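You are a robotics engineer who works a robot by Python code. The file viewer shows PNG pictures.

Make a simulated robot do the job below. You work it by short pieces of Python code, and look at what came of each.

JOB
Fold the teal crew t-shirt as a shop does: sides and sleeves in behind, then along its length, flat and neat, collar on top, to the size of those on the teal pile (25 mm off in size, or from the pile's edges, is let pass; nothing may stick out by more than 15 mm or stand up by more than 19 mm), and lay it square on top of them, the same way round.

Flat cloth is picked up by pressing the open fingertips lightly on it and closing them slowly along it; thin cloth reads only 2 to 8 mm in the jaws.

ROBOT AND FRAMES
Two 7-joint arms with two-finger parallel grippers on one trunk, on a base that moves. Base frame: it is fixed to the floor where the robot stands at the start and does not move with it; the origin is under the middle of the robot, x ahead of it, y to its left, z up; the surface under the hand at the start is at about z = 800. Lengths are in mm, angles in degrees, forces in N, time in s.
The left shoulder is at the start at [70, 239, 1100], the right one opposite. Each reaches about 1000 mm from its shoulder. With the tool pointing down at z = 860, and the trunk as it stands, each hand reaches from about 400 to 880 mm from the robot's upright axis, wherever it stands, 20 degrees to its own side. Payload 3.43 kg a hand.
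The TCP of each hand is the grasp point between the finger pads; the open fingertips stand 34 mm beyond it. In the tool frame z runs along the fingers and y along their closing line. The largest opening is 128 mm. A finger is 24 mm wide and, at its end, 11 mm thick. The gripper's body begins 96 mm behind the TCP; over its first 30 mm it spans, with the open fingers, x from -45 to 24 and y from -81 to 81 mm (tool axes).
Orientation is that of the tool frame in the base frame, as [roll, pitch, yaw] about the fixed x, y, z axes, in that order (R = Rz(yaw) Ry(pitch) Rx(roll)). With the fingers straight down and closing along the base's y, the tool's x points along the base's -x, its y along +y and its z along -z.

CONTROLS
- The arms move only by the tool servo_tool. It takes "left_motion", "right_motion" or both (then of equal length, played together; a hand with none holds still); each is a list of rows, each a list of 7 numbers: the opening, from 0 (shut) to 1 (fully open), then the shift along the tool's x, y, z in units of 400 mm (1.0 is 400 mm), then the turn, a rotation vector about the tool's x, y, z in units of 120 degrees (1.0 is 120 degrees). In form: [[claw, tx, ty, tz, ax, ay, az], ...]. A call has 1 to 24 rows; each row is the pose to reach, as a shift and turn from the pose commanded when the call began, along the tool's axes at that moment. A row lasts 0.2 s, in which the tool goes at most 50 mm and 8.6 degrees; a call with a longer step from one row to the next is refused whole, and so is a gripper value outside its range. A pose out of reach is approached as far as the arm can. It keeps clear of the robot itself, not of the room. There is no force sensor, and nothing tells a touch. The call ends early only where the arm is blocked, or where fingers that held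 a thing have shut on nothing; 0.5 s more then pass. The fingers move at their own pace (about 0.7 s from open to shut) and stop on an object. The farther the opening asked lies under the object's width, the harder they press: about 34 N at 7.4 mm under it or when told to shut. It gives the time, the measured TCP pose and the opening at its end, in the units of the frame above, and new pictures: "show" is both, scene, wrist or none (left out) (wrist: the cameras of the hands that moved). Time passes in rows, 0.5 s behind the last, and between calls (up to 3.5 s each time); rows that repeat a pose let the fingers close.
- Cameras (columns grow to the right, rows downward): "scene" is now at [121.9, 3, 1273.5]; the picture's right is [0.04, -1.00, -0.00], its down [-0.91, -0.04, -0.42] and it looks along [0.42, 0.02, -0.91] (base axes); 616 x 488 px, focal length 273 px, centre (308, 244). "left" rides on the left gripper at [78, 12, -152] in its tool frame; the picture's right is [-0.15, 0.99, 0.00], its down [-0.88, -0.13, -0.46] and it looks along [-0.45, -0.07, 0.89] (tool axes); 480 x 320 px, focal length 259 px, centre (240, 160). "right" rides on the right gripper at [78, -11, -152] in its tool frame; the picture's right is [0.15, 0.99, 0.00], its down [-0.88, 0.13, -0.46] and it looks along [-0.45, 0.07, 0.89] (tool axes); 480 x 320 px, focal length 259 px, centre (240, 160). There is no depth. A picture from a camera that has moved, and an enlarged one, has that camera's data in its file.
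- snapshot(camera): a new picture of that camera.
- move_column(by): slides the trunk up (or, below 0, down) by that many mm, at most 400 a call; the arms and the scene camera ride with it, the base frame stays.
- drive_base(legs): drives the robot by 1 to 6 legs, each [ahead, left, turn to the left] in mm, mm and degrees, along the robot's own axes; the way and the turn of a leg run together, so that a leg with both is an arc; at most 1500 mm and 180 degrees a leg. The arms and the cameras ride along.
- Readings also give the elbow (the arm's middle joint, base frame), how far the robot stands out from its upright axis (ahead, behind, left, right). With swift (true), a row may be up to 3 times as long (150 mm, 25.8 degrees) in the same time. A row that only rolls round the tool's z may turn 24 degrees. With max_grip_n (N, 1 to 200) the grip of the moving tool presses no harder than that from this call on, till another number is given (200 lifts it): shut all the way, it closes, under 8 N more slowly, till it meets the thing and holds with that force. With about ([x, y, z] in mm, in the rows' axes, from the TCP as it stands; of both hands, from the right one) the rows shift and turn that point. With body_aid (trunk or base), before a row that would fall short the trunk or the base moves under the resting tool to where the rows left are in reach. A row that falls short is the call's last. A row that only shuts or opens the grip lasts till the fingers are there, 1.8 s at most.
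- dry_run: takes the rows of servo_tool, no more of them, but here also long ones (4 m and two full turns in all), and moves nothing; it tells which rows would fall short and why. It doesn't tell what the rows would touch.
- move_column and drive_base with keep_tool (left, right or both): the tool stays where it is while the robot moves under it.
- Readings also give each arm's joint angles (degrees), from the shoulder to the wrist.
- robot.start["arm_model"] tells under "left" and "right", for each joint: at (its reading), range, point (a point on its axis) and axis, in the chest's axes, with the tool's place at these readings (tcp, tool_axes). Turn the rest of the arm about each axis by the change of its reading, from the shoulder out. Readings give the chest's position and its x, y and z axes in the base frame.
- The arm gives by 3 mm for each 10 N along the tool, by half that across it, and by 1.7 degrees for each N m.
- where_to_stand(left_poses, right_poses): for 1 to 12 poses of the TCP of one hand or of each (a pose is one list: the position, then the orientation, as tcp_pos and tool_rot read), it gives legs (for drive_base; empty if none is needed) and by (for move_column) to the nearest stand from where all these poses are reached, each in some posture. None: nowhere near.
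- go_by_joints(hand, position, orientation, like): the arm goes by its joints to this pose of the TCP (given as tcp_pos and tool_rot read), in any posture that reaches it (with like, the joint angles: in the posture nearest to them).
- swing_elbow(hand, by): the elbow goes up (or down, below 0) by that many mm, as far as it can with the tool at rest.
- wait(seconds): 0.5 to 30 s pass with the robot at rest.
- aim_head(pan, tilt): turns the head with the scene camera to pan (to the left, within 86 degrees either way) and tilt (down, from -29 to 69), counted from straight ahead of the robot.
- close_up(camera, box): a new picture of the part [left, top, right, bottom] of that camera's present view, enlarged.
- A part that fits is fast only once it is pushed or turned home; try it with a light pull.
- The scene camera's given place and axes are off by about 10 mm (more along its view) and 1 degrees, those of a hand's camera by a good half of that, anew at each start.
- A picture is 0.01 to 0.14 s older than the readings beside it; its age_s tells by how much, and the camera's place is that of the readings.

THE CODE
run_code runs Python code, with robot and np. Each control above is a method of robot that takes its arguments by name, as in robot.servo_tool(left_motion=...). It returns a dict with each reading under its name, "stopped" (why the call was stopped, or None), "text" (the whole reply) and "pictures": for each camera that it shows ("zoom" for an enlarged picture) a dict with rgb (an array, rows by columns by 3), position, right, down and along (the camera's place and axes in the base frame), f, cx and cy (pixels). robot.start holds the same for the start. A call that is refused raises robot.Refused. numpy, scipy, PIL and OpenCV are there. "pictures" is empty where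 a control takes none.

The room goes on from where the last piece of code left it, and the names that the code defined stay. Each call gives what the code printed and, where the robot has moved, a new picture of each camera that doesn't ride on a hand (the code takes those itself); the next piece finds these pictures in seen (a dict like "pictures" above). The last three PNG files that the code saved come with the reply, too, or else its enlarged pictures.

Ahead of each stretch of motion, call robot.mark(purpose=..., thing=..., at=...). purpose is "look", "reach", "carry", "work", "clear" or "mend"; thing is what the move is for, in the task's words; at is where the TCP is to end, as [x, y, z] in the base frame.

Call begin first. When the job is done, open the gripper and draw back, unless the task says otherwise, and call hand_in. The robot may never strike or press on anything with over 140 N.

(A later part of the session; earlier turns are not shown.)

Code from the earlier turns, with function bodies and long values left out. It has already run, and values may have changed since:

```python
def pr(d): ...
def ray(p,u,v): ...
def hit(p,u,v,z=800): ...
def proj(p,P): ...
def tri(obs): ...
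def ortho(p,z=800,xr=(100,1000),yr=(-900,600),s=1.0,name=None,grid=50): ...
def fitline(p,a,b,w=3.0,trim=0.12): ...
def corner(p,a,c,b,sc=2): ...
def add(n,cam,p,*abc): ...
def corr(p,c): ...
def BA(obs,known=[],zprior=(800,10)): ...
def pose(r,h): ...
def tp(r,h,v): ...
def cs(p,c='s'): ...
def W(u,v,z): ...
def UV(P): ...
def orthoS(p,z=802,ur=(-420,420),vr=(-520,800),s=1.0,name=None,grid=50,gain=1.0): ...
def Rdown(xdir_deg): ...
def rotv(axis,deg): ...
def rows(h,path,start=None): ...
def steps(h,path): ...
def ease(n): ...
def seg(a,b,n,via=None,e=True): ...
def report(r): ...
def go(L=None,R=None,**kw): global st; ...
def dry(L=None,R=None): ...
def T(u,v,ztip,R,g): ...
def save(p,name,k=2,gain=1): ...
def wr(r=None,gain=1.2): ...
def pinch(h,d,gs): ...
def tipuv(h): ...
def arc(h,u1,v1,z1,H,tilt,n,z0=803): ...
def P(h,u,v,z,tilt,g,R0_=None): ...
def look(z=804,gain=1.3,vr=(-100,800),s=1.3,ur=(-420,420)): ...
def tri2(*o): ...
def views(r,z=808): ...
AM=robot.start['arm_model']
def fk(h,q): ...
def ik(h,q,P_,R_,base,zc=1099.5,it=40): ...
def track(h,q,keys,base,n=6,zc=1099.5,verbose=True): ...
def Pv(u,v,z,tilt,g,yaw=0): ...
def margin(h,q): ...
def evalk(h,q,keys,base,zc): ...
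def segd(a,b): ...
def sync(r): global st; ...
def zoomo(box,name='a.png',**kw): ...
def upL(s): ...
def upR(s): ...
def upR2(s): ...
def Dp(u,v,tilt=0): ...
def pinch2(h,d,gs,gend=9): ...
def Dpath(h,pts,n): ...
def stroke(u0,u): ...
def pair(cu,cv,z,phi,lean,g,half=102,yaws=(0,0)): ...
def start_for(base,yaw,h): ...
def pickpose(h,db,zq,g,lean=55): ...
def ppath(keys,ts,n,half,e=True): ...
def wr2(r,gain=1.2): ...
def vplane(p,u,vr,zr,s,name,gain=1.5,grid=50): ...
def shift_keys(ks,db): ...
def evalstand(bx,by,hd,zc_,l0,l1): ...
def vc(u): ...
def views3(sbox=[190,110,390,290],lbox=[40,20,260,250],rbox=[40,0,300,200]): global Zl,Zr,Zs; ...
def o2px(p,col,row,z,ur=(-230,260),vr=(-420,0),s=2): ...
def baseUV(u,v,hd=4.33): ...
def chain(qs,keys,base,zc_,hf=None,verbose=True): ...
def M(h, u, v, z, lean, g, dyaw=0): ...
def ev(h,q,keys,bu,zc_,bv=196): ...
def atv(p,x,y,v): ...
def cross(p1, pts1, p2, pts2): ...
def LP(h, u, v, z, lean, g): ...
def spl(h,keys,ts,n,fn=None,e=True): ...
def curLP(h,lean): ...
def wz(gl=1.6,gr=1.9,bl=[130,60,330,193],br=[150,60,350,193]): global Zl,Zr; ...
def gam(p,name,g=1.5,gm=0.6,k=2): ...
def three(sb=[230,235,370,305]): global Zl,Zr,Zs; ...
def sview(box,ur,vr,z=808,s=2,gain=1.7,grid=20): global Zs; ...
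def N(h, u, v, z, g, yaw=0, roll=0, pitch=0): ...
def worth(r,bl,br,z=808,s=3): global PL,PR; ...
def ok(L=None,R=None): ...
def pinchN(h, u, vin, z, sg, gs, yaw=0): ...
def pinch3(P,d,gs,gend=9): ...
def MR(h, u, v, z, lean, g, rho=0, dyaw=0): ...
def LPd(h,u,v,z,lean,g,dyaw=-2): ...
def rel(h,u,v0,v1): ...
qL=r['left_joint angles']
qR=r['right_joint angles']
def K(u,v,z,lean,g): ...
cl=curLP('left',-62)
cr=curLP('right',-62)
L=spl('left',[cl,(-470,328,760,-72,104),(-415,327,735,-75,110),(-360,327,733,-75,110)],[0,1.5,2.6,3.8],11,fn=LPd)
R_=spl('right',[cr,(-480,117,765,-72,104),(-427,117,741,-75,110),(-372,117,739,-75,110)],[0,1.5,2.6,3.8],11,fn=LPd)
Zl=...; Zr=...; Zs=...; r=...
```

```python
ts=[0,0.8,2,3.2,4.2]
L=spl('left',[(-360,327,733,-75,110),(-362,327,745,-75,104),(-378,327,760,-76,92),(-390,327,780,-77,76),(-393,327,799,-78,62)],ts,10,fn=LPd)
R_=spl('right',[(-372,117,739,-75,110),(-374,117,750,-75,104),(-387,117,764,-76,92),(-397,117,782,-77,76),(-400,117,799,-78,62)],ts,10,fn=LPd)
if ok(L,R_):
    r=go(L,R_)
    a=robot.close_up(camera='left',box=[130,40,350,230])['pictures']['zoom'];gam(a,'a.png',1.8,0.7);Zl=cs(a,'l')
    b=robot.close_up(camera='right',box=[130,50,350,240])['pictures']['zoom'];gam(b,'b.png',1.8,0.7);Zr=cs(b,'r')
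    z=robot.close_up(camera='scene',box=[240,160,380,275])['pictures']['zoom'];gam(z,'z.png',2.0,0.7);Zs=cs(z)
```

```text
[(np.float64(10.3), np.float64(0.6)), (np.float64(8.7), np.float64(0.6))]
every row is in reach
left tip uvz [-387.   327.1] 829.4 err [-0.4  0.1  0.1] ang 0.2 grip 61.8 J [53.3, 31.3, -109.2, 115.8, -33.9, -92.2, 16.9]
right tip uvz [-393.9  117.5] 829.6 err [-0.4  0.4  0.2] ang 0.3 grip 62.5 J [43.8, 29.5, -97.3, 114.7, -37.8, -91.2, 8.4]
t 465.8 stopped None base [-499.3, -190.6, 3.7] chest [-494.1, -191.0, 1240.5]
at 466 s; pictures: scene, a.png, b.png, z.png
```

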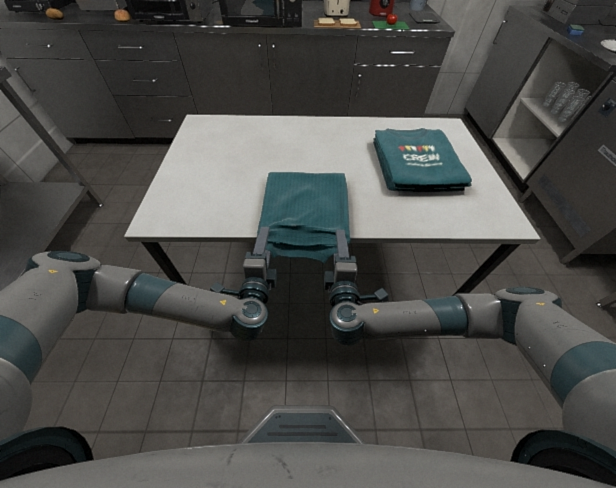

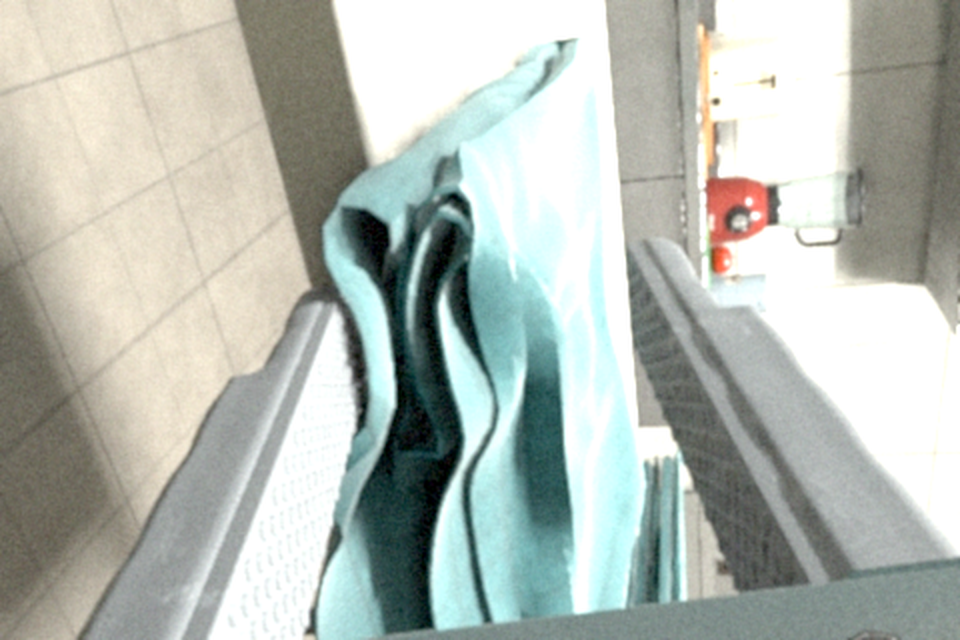

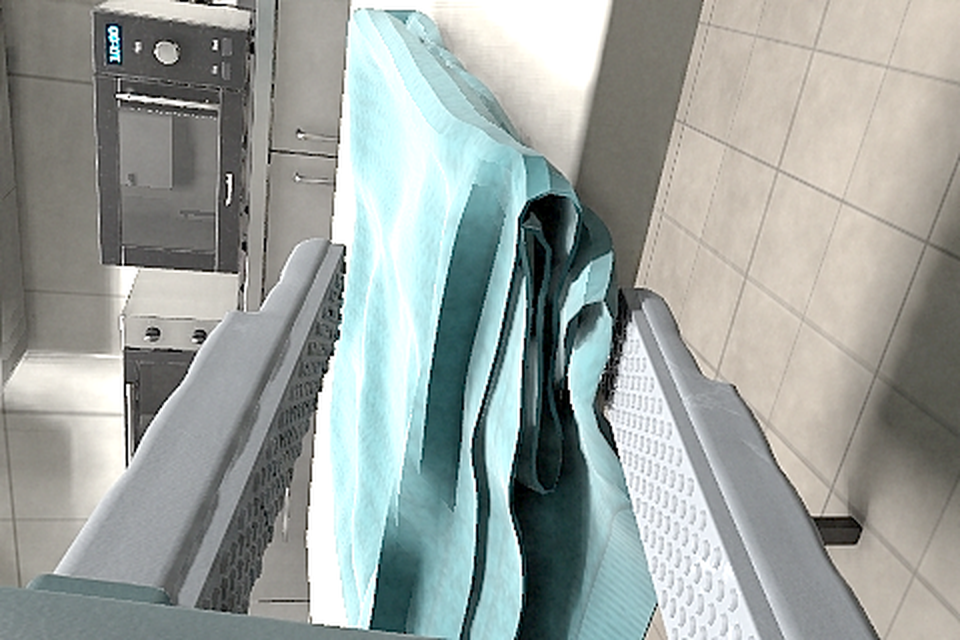

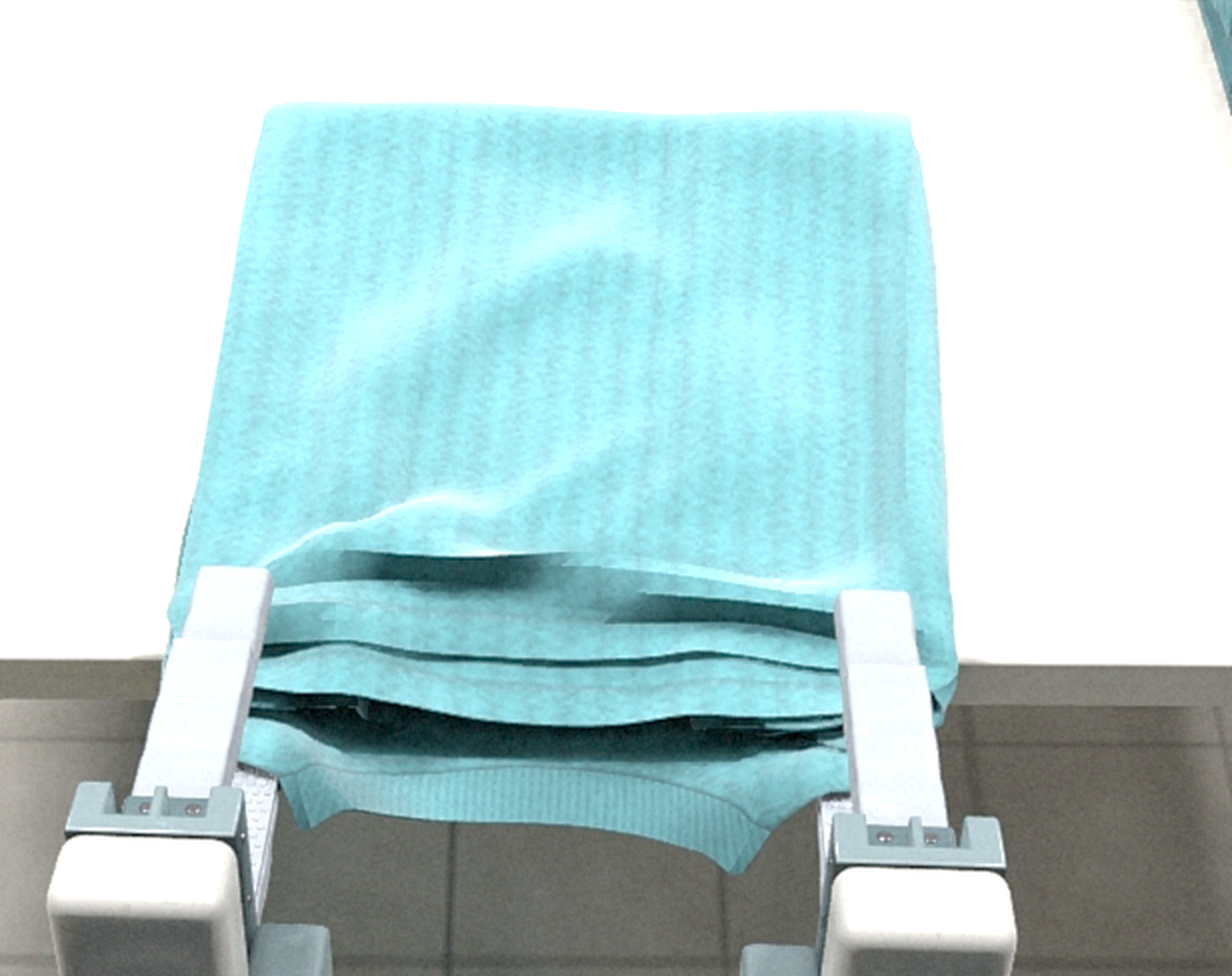

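```python
for n,q in [('edgeL',(243,762)),('edgeL2',(278,778)),('neckL',(303,827)),('edgeR',(843,793)),('edgeR2',(820,797)),('neckR',(740,873))]:
    print(n,[UV(hit(Zs,q[0]/2,q[1]/2,z)).round(0) for z in (795,802,810)])
a=robot.close_up(camera='left',box=[160,80,260,200])['pictures']['zoom'];gam(a,'a.png',1.4,0.8);Zl=cs(a,'l')
b=robot.close_up(camera='right',box=[235,90,335,210])['pictures']['zoom'];gam(b,'b.png',1.4,0.8);Zr=cs(b,'r')
z=robot.close_up(camera='scene',box=[255,220,365,272])['pictures']['zoom'];gam(z,'z.png',1.7,0.8);Zs=cs(z)
```

```text
edgeL [array([-401.,  329.]), array([-406.,  328.]), array([-412.,  327.])]
edgeL2 [array([-408.,  317.]), array([-413.,  316.]), array([-419.,  315.])]
neckL [array([-429.,  307.]), array([-433.,  306.]), array([-439.,  305.])]
edgeR [array([-413.,  122.]), array([-418.,  123.]), array([-424.,  125.])]
edgeR2 [array([-415.,  130.]), array([-420.,  131.]), array([-426.,  132.])]
neckR [array([-446.,  159.]), array([-451.,  160.]), array([-456.,  161.])]
at 466 s; pictures: a.png, b.png, z.png
```

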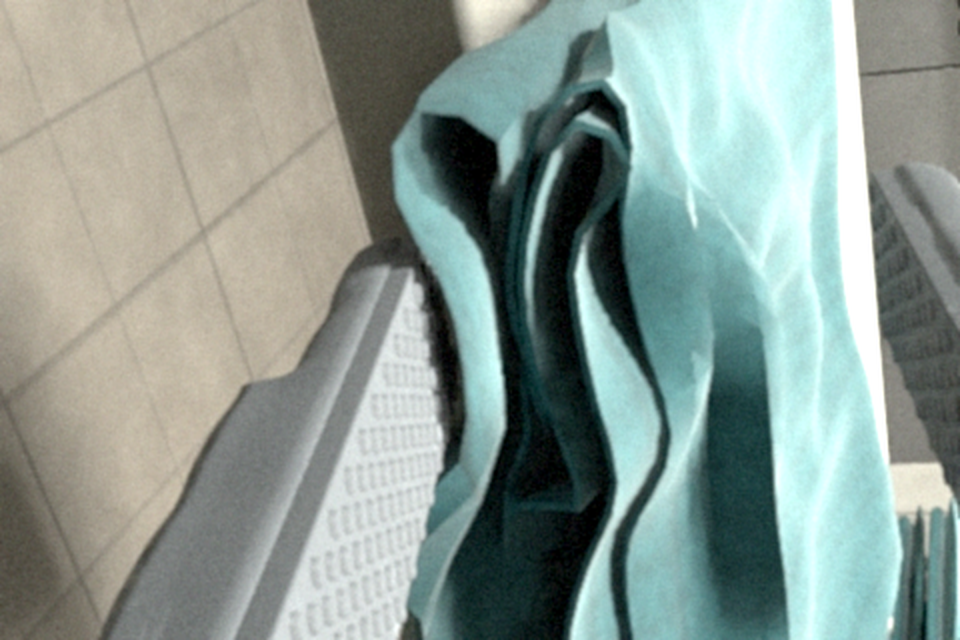

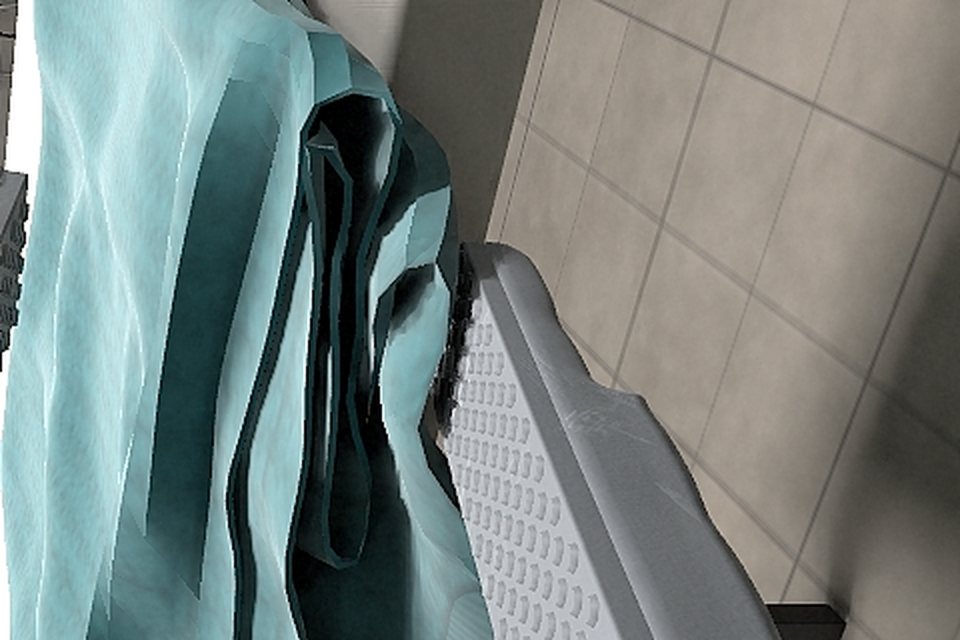

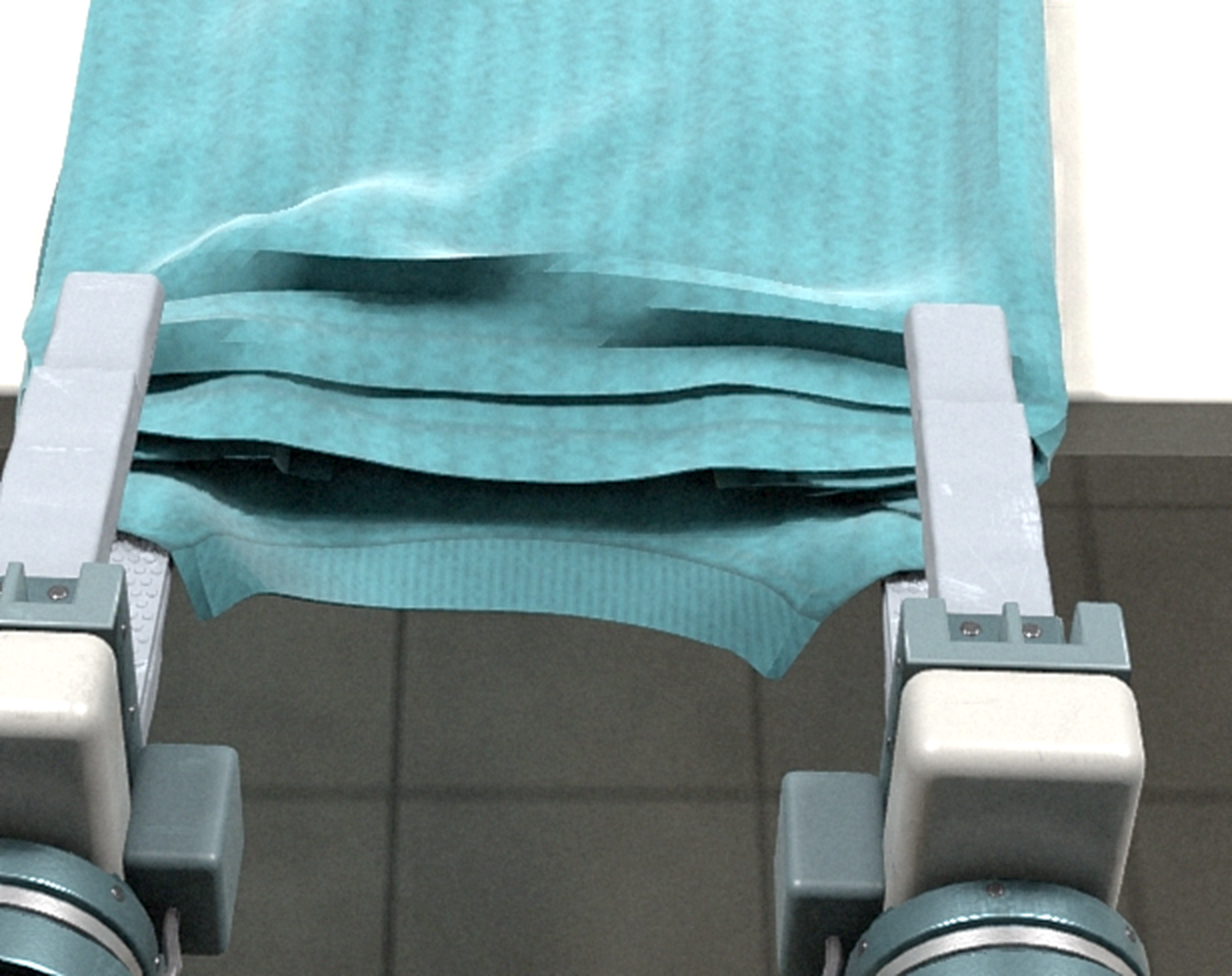

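```python
L=spl('left',[(-393,327,799,-78,62),(-386,327,802,-85,58),(-367,327,803,-87,56)],[0,1,2],7,fn=LPd)
R_=spl('right',[(-400,117,799,-78,62),(-392,117,802,-85,58),(-371,117,803,-87,56)],[0,1,2],7,fn=LPd)
def v3():
    global Zl,Zr,Zs
    a=robot.close_up(camera='left',box=[140,60,300,230])['pictures']['zoom'];gam(a,'a.png',1.4,0.8);Zl=cs(a,'l')
    b=robot.close_up(camera='right',box=[180,70,340,240])['pictures']['zoom'];gam(b,'b.png',1.4,0.8);Zr=cs(b,'r')
    z=robot.close_up(camera='scene',box=[240,160,380,275])['pictures']['zoom'];gam(z,'z.png',1.7,0.8);Zs=cs(z)
if ok(L,R_):
    r=go(L,R_);v3()
```

```text
[(np.float64(6.0), np.float64(2.4)), (np.float64(6.6), np.float64(2.4))]
every row is in reach
left tip uvz [-366.  327.] 831.4 err [-0.5 -0.   0.5] ang 0.0 grip 55.9 J [52.3, 29.4, -110.9, 107.9, -43.3, -91.9, 21.9]
right tip uvz [-369.6  117.2] 831.3 err [-0.1  0.2  0.3] ang 0.2 grip 56.6 J [43.8, 27.8, -99.3, 106.5, -47.0, -89.4, 13.9]
t 467.8 stopped None base [-499.3, -190.6, 3.7] chest [-494.1, -191.0, 1240.7]
at 468 s; pictures: scene, a.png, b.png, z.png
```

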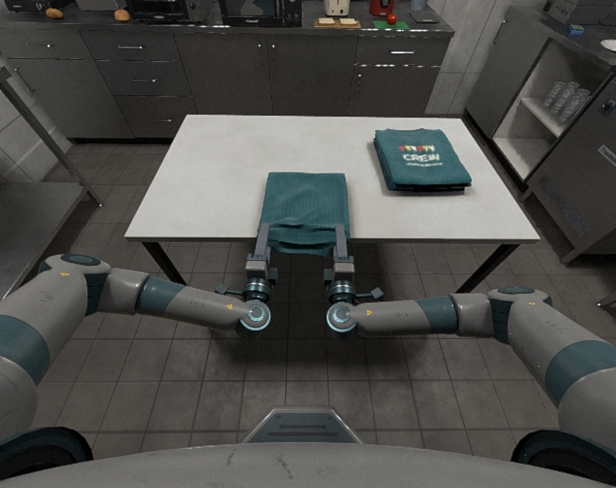

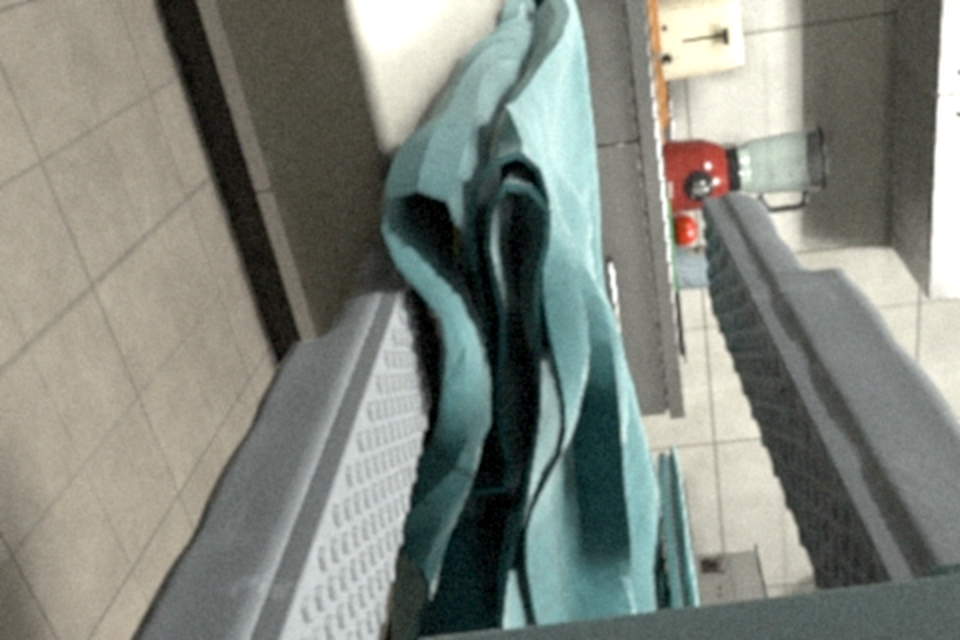

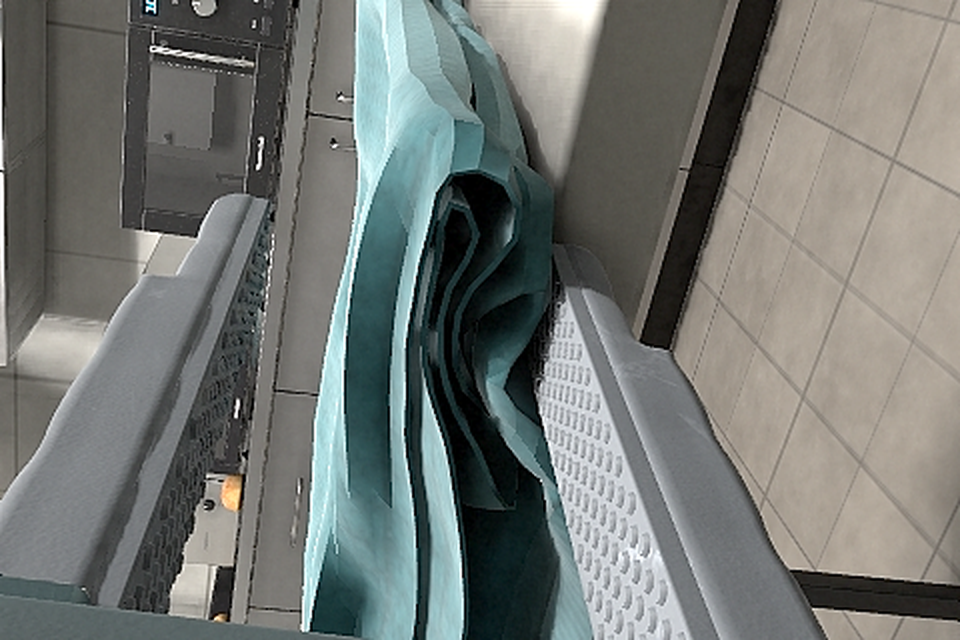

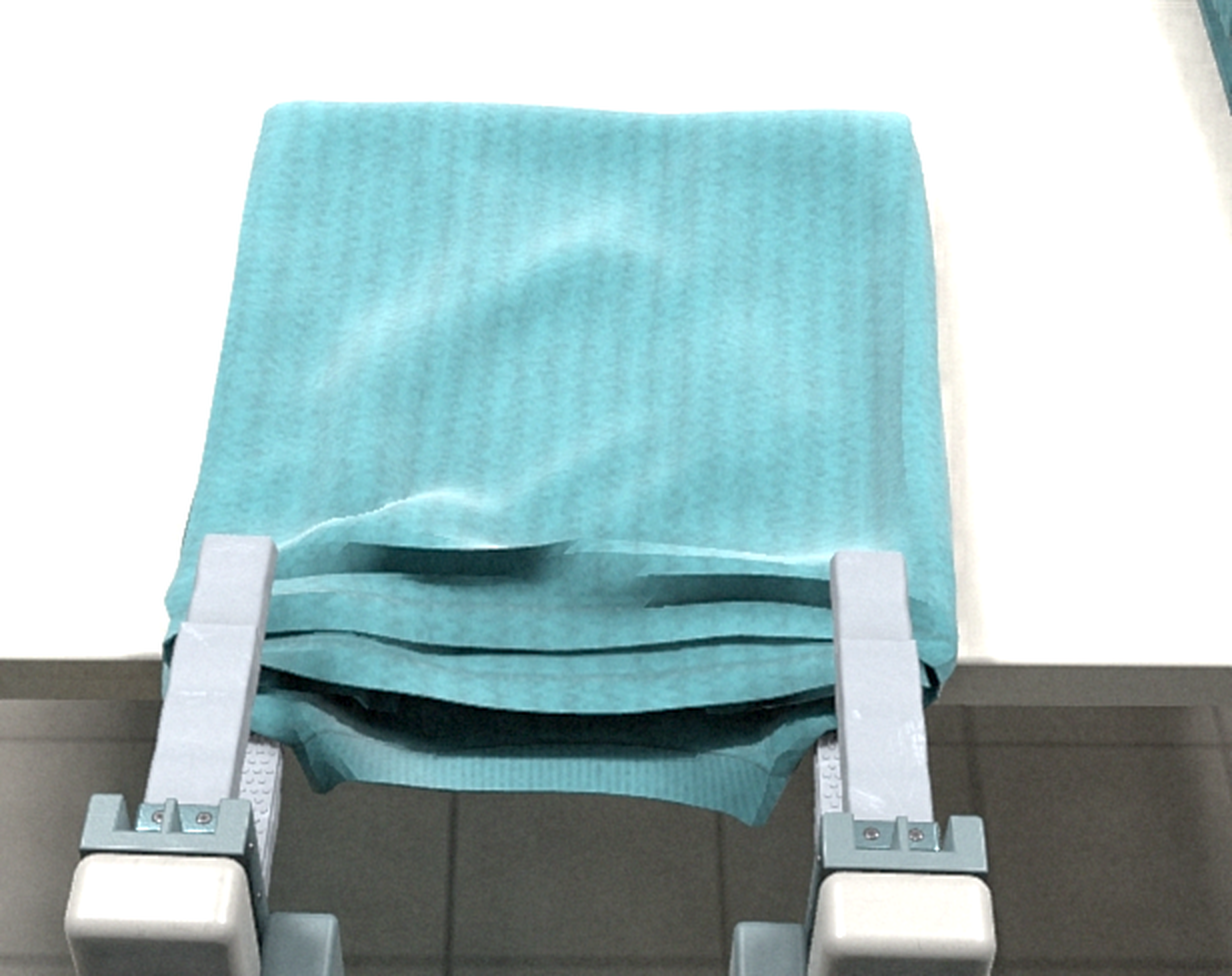

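```python
for n,q in [('edgeL',(255,738)),('edgeL2',(282,745)),('neckL',(322,793)),('edgeR',(833,730)),('edgeR2',(818,740)),('neckR',(757,825))]:
    print(n,[UV(hit(Zs,q[0]/2,q[1]/2,z)).round(0) for z in (795,804,815)])
a=robot.close_up(camera='left',box=[170,95,260,215])['pictures']['zoom'];gam(a,'a.png',2.2,0.6);Zl=cs(a,'l')
b=robot.close_up(camera='right',box=[230,100,320,220])['pictures']['zoom'];gam(b,'b.png',2.4,0.6);Zr=cs(b,'r')
z=robot.close_up(camera='scene',box=[255,218,365,270])['pictures']['zoom'];gam(z,'z.png',2.2,0.6);Zs=cs(z)
```

```text
edgeL [array([-391.,  326.]), array([-398.,  325.]), array([-406.,  323.])]
edgeL2 [array([-394.,  316.]), array([-400.,  315.]), array([-409.,  314.])]
neckL [array([-414.,  301.]), array([-421.,  300.]), array([-428.,  299.])]
edgeR [array([-386.,  124.]), array([-393.,  125.]), array([-401.,  127.])]
edgeR2 [array([-390.,  129.]), array([-397.,  131.]), array([-405.,  132.])]
neckR [array([-427.,  153.]), array([-433.,  154.]), array([-440.,  155.])]
at 468 s; pictures: a.png, b.png, z.png
```

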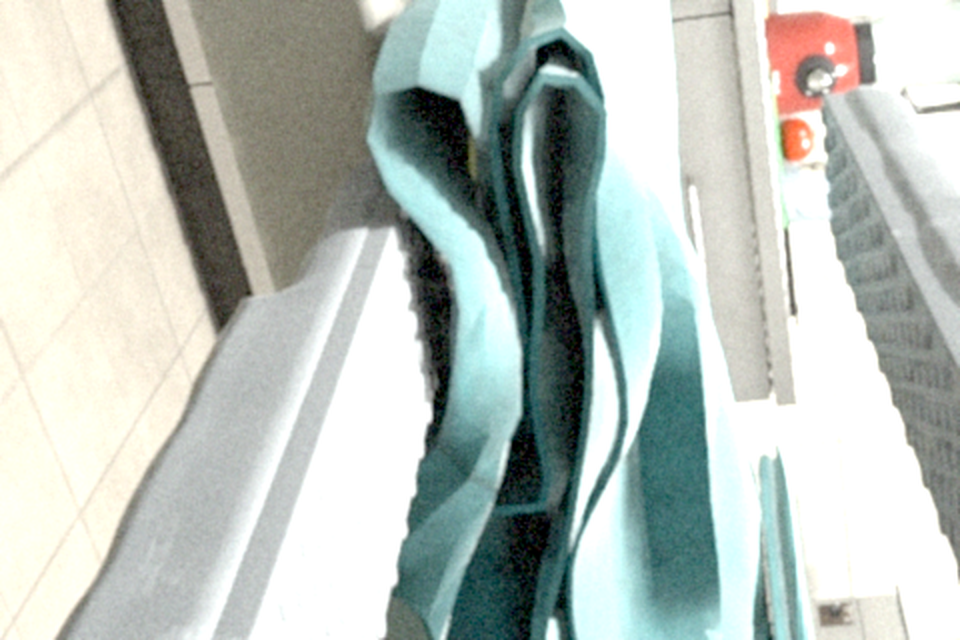

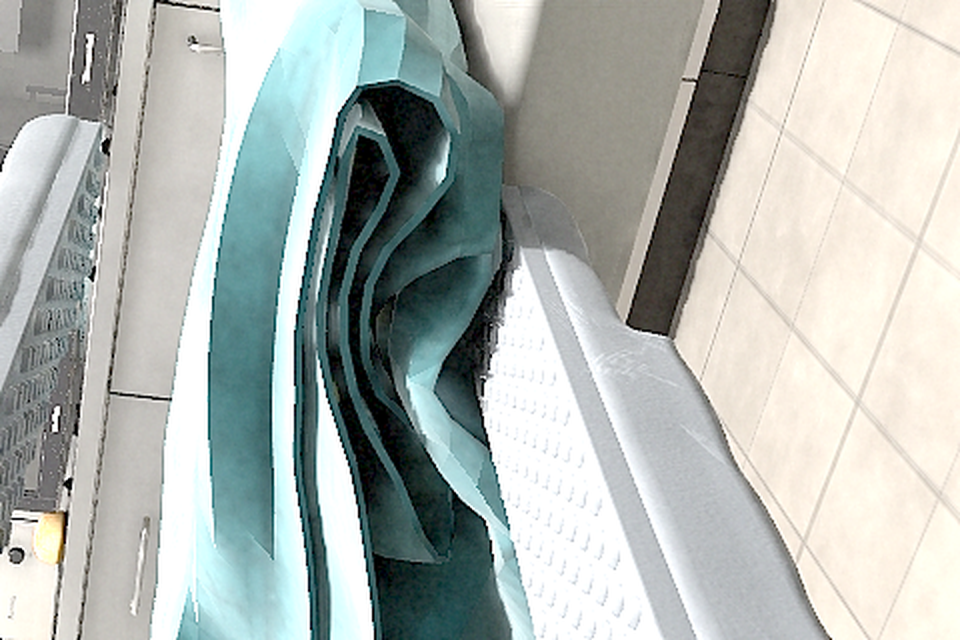

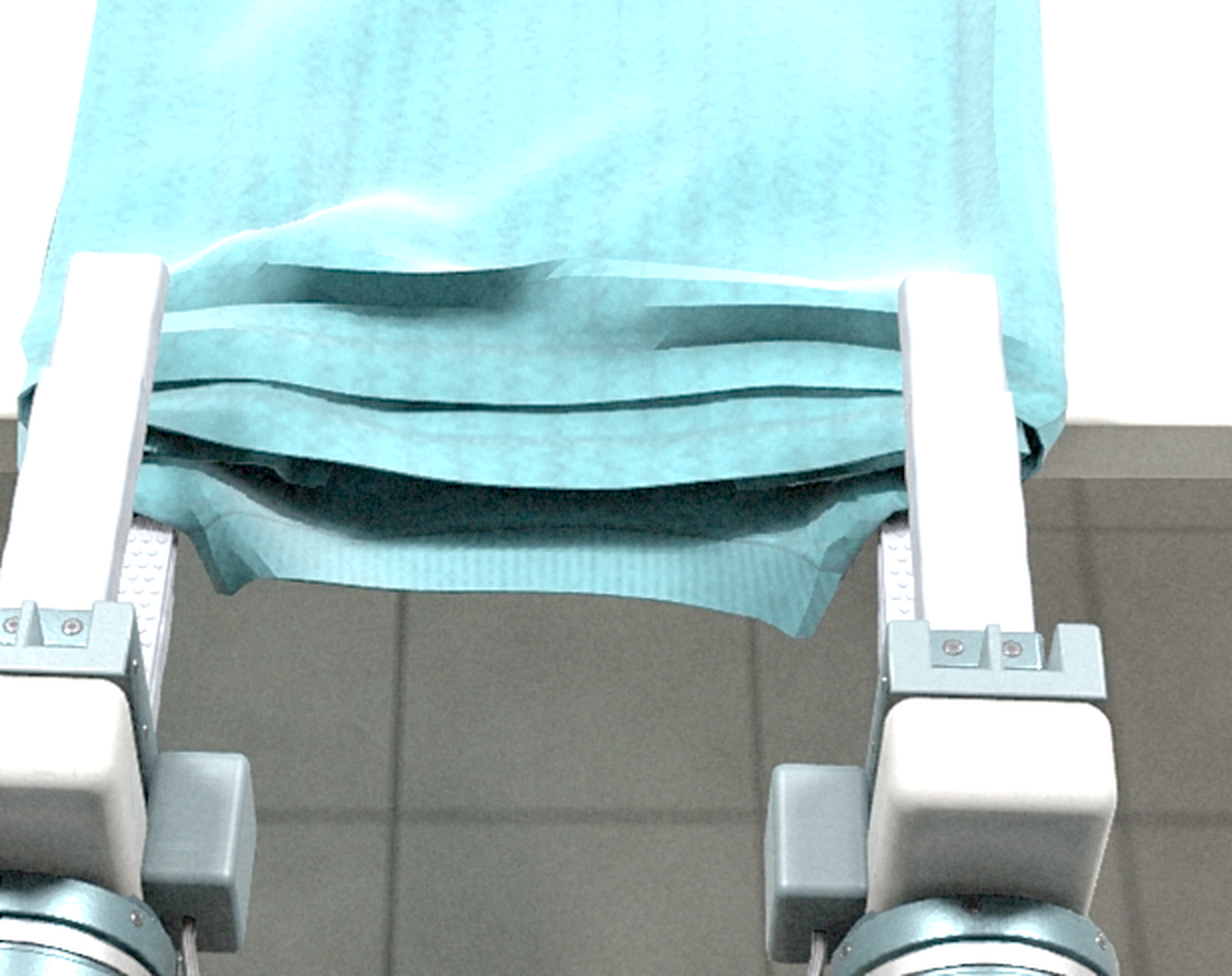

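```python
print(tri2((Zs,880,530),(Zr,432,378)),tri2((Zs,165,522),(Zl,450,380)))
L=spl('left',[(-367,327,803,-87,56),(-369,326,812,-88,56),(-368,324,821,-90,56)],[0,1,2],5,fn=LPd)
R_=spl('right',[(-371,117,803,-87,56),(-374,118,812,-88,56),(-374,120,821,-90,56)],[0,1,2],5,fn=LPd)
if ok(L,R_):
    r=go(L,R_);v3()
```

```text
(array([-399.9,  128.7]), np.float64(810.2), [array([ 6.7, -6. ]), array([ 6.6, 16.2])]) (array([-399.6,  318.3]), np.float64(807.7), [array([-1.5, -1.5]), array([-1.8,  3.9])])
[(np.float64(4.5), np.float64(0.9)), (np.float64(4.6), np.float64(0.9))]
every row is in reach
left tip uvz [-368.8  324.5] 849.4 err [-0.8  0.5  0.5] ang 0.3 grip 55.9 J [52.3, 29.4, -110.7, 108.9, -45.9, -93.5, 20.8]
right tip uvz [-374.1  120.4] 849.4 err [-0.1  0.3  0.4] ang 0.2 grip 56.6 J [43.6, 27.7, -99.2, 107.6, -49.9, -90.9, 13.1]
t 469.3 stopped None base [-499.3, -190.6, 3.7] chest [-494.1, -191.1, 1240.7]
at 469 s; pictures: scene, a.png, b.png, z.png
```

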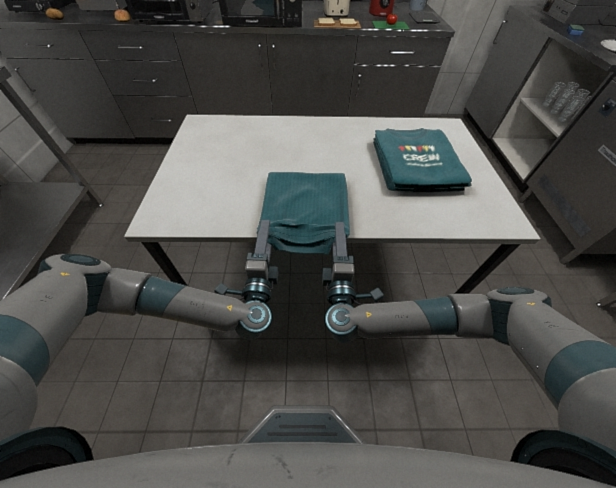

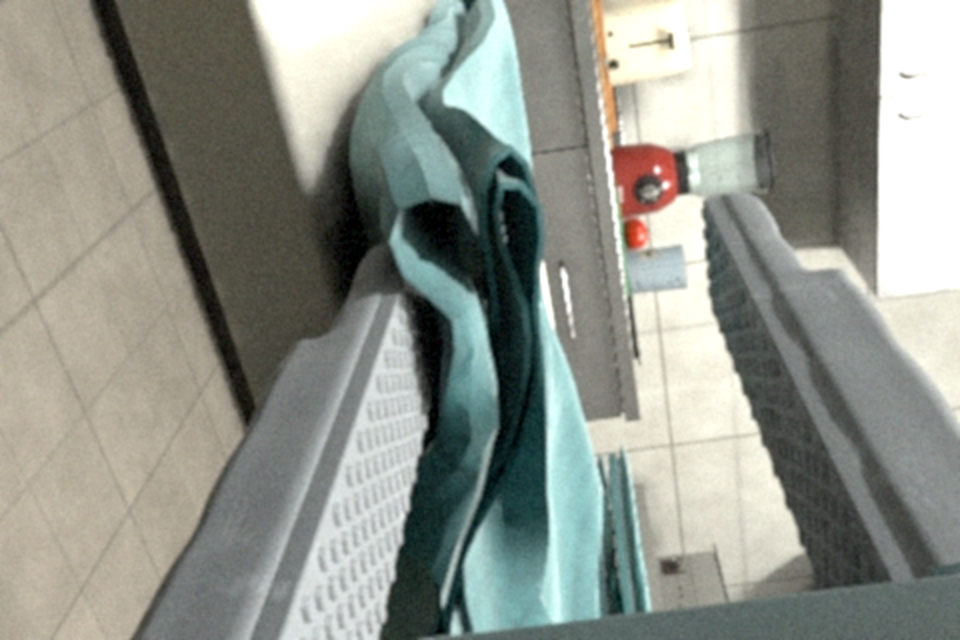

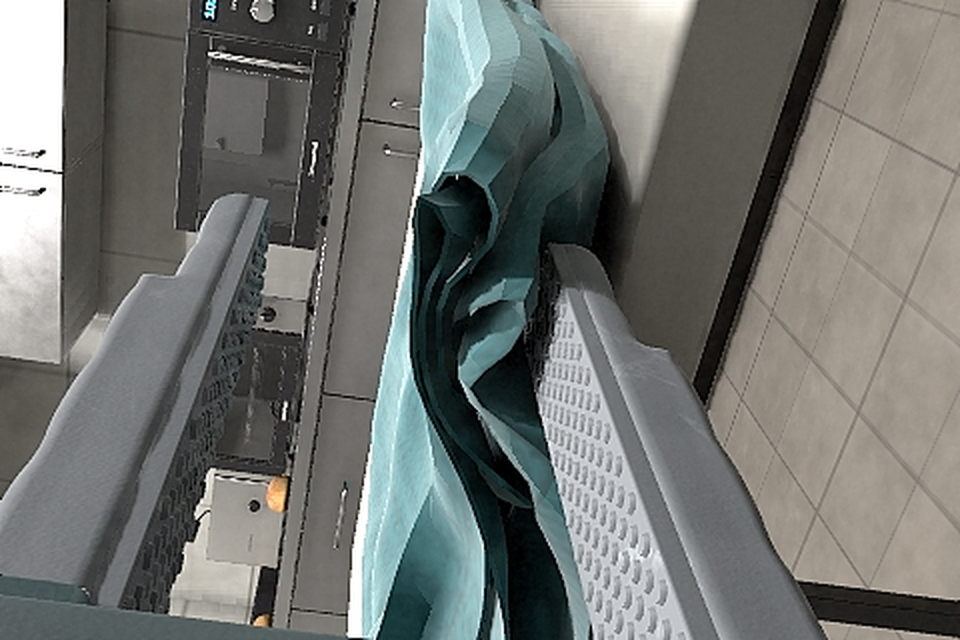

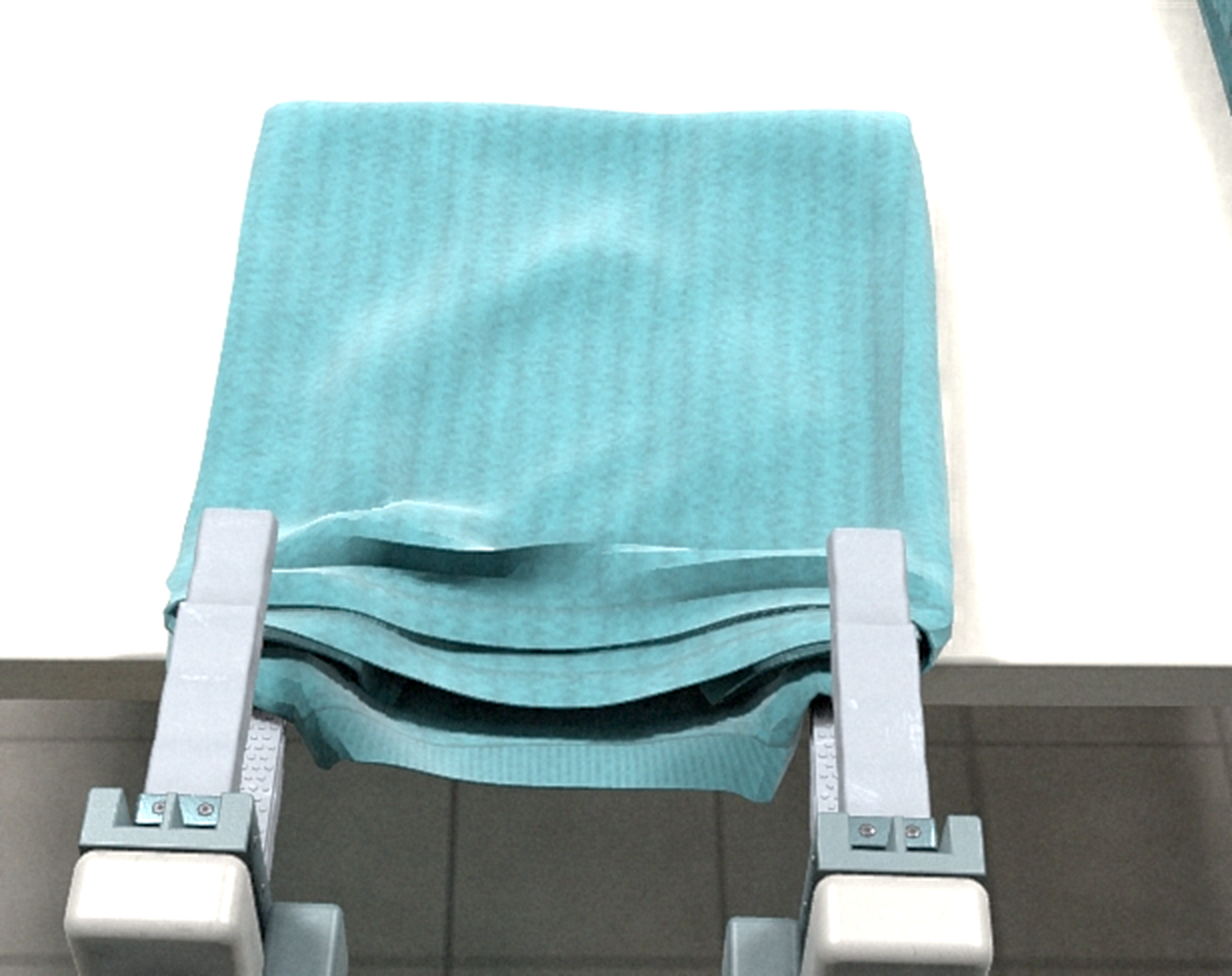

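```python
ts=[0,1,2,3]
L=spl('left',[(-368,324,821,-90,56),(-359,333,820,-90,56),(-348,319,820,-90,56),(-340,326,820,-89,56)],ts,12,fn=LPd,e=False)
R_=spl('right',[(-374,120,821,-90,56),(-364,110,820,-90,56),(-352,124,820,-90,56),(-343,117,820,-89,56)],ts,12,fn=LPd,e=False)
if ok(L,R_):
    r=go(L,R_);v3()
```

```text
[(np.float64(5.6), np.float64(0.4)), (np.float64(5.8), np.float64(0.4))]
every row is in reach
left tip uvz [-340.1  326. ] 848.2 err [-0.6 -0.1  0. ] ang 0.3 grip 55.9 J [54.0, 29.2, -109.7, 105.8, -43.5, -89.9, 22.4]
right tip uvz [-342.9  117.3] 848.1 err [-0.4  0.3  0. ] ang 0.2 grip 56.6 J [45.7, 27.5, -98.1, 104.4, -46.7, -87.5, 14.4]
t 472.0 stopped None base [-499.3, -190.6, 3.7] chest [-494.0, -191.0, 1240.2]
at 472 s; pictures: scene, a.png, b.png, z.png
```

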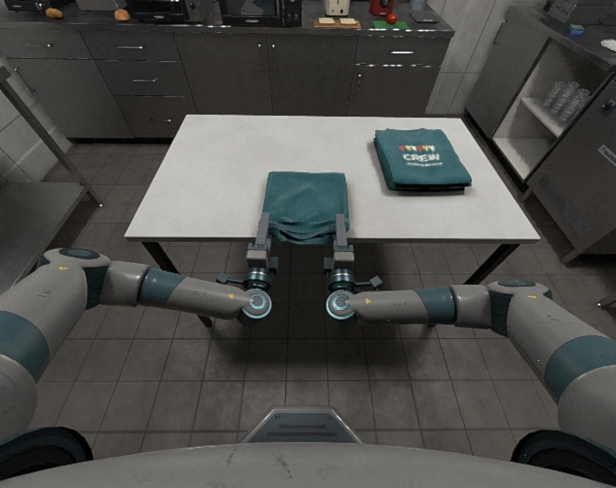

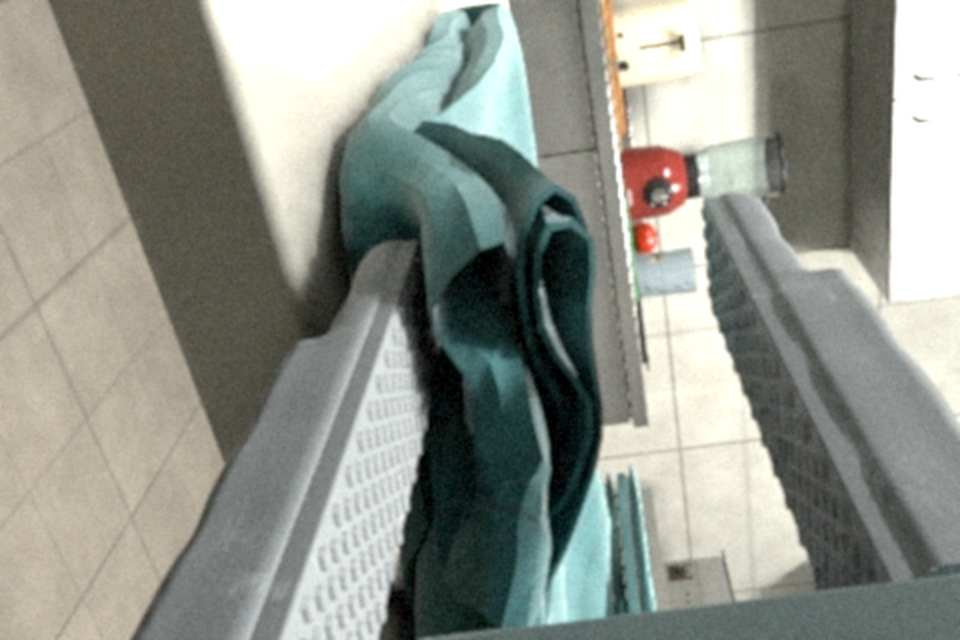

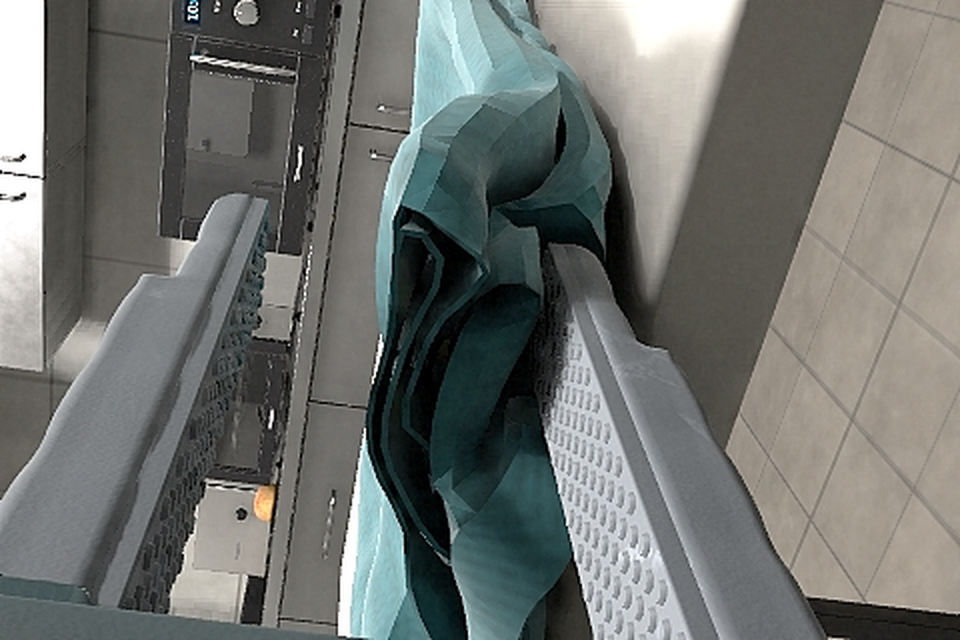

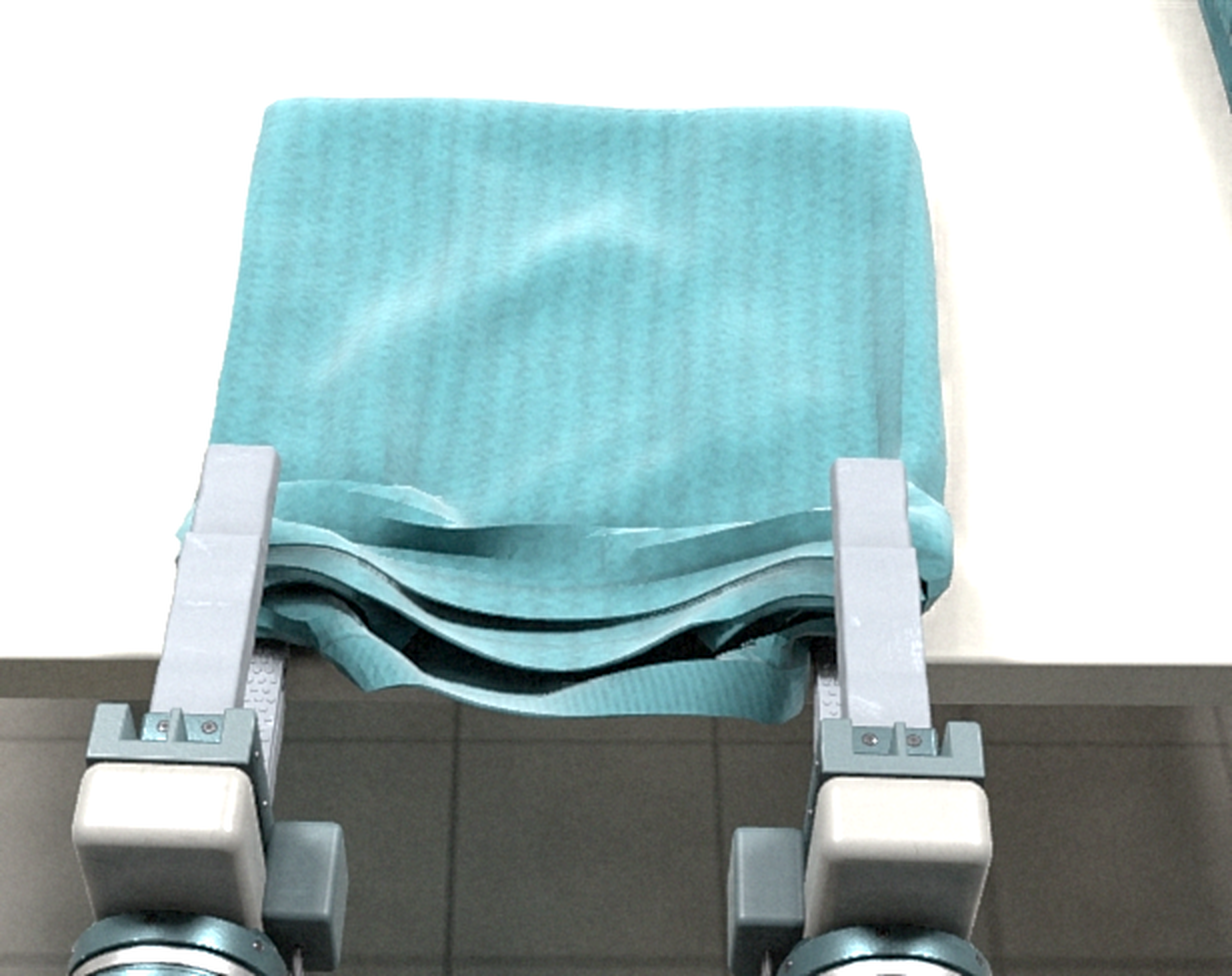

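```python
robot.mark(purpose='mend',thing='collar end of the folded teal crew t-shirt',at=list(LP('left',-386,326,806,-85,0)[0]))
ts=[0,1,2]
L=spl('left',[(-340,326,820,-89,56),(-358,326,819,-88,50),(-367,326,812,-86,36)],ts,5,fn=LPd)
R_=spl('right',[(-343,117,820,-89,56),(-365,117,819,-88,50),(-376,117,812,-86,36)],ts,5,fn=LPd)
for g in (26,17,9,0,0):
    gg=max(g,9);a=LPd('left',-367,326,811,-86,gg);a[2]=g;L.append(a);a=LPd('right',-376,117,811,-86,gg);a[2]=g;R_.append(a)
if ok(L,R_):
    r=go(L,R_,max_grip_n=10);v3()
```

```text
[(np.float64(8.5), np.float64(0.9)), (np.float64(10.4), np.float64(0.9))]
every row is in reach
left tip uvz [-367.2  326.4] 815.6 err [-0.5  0.5  0.1] ang 0.1 grip 8.9 J [51.1, 29.2, -110.6, 106.3, -43.3, -90.7, 22.7]
right tip uvz [-375.9  117.2] 815.5 err [-0.2  0.2  0. ] ang 0.2 grip 7.4 J [42.4, 27.6, -99.2, 105.6, -47.1, -88.9, 14.5]
t 476.0 stopped None base [-499.3, -190.6, 3.7] chest [-494.1, -191.0, 1240.7]
at 476 s; pictures: scene, a.png, b.png, z.png
```

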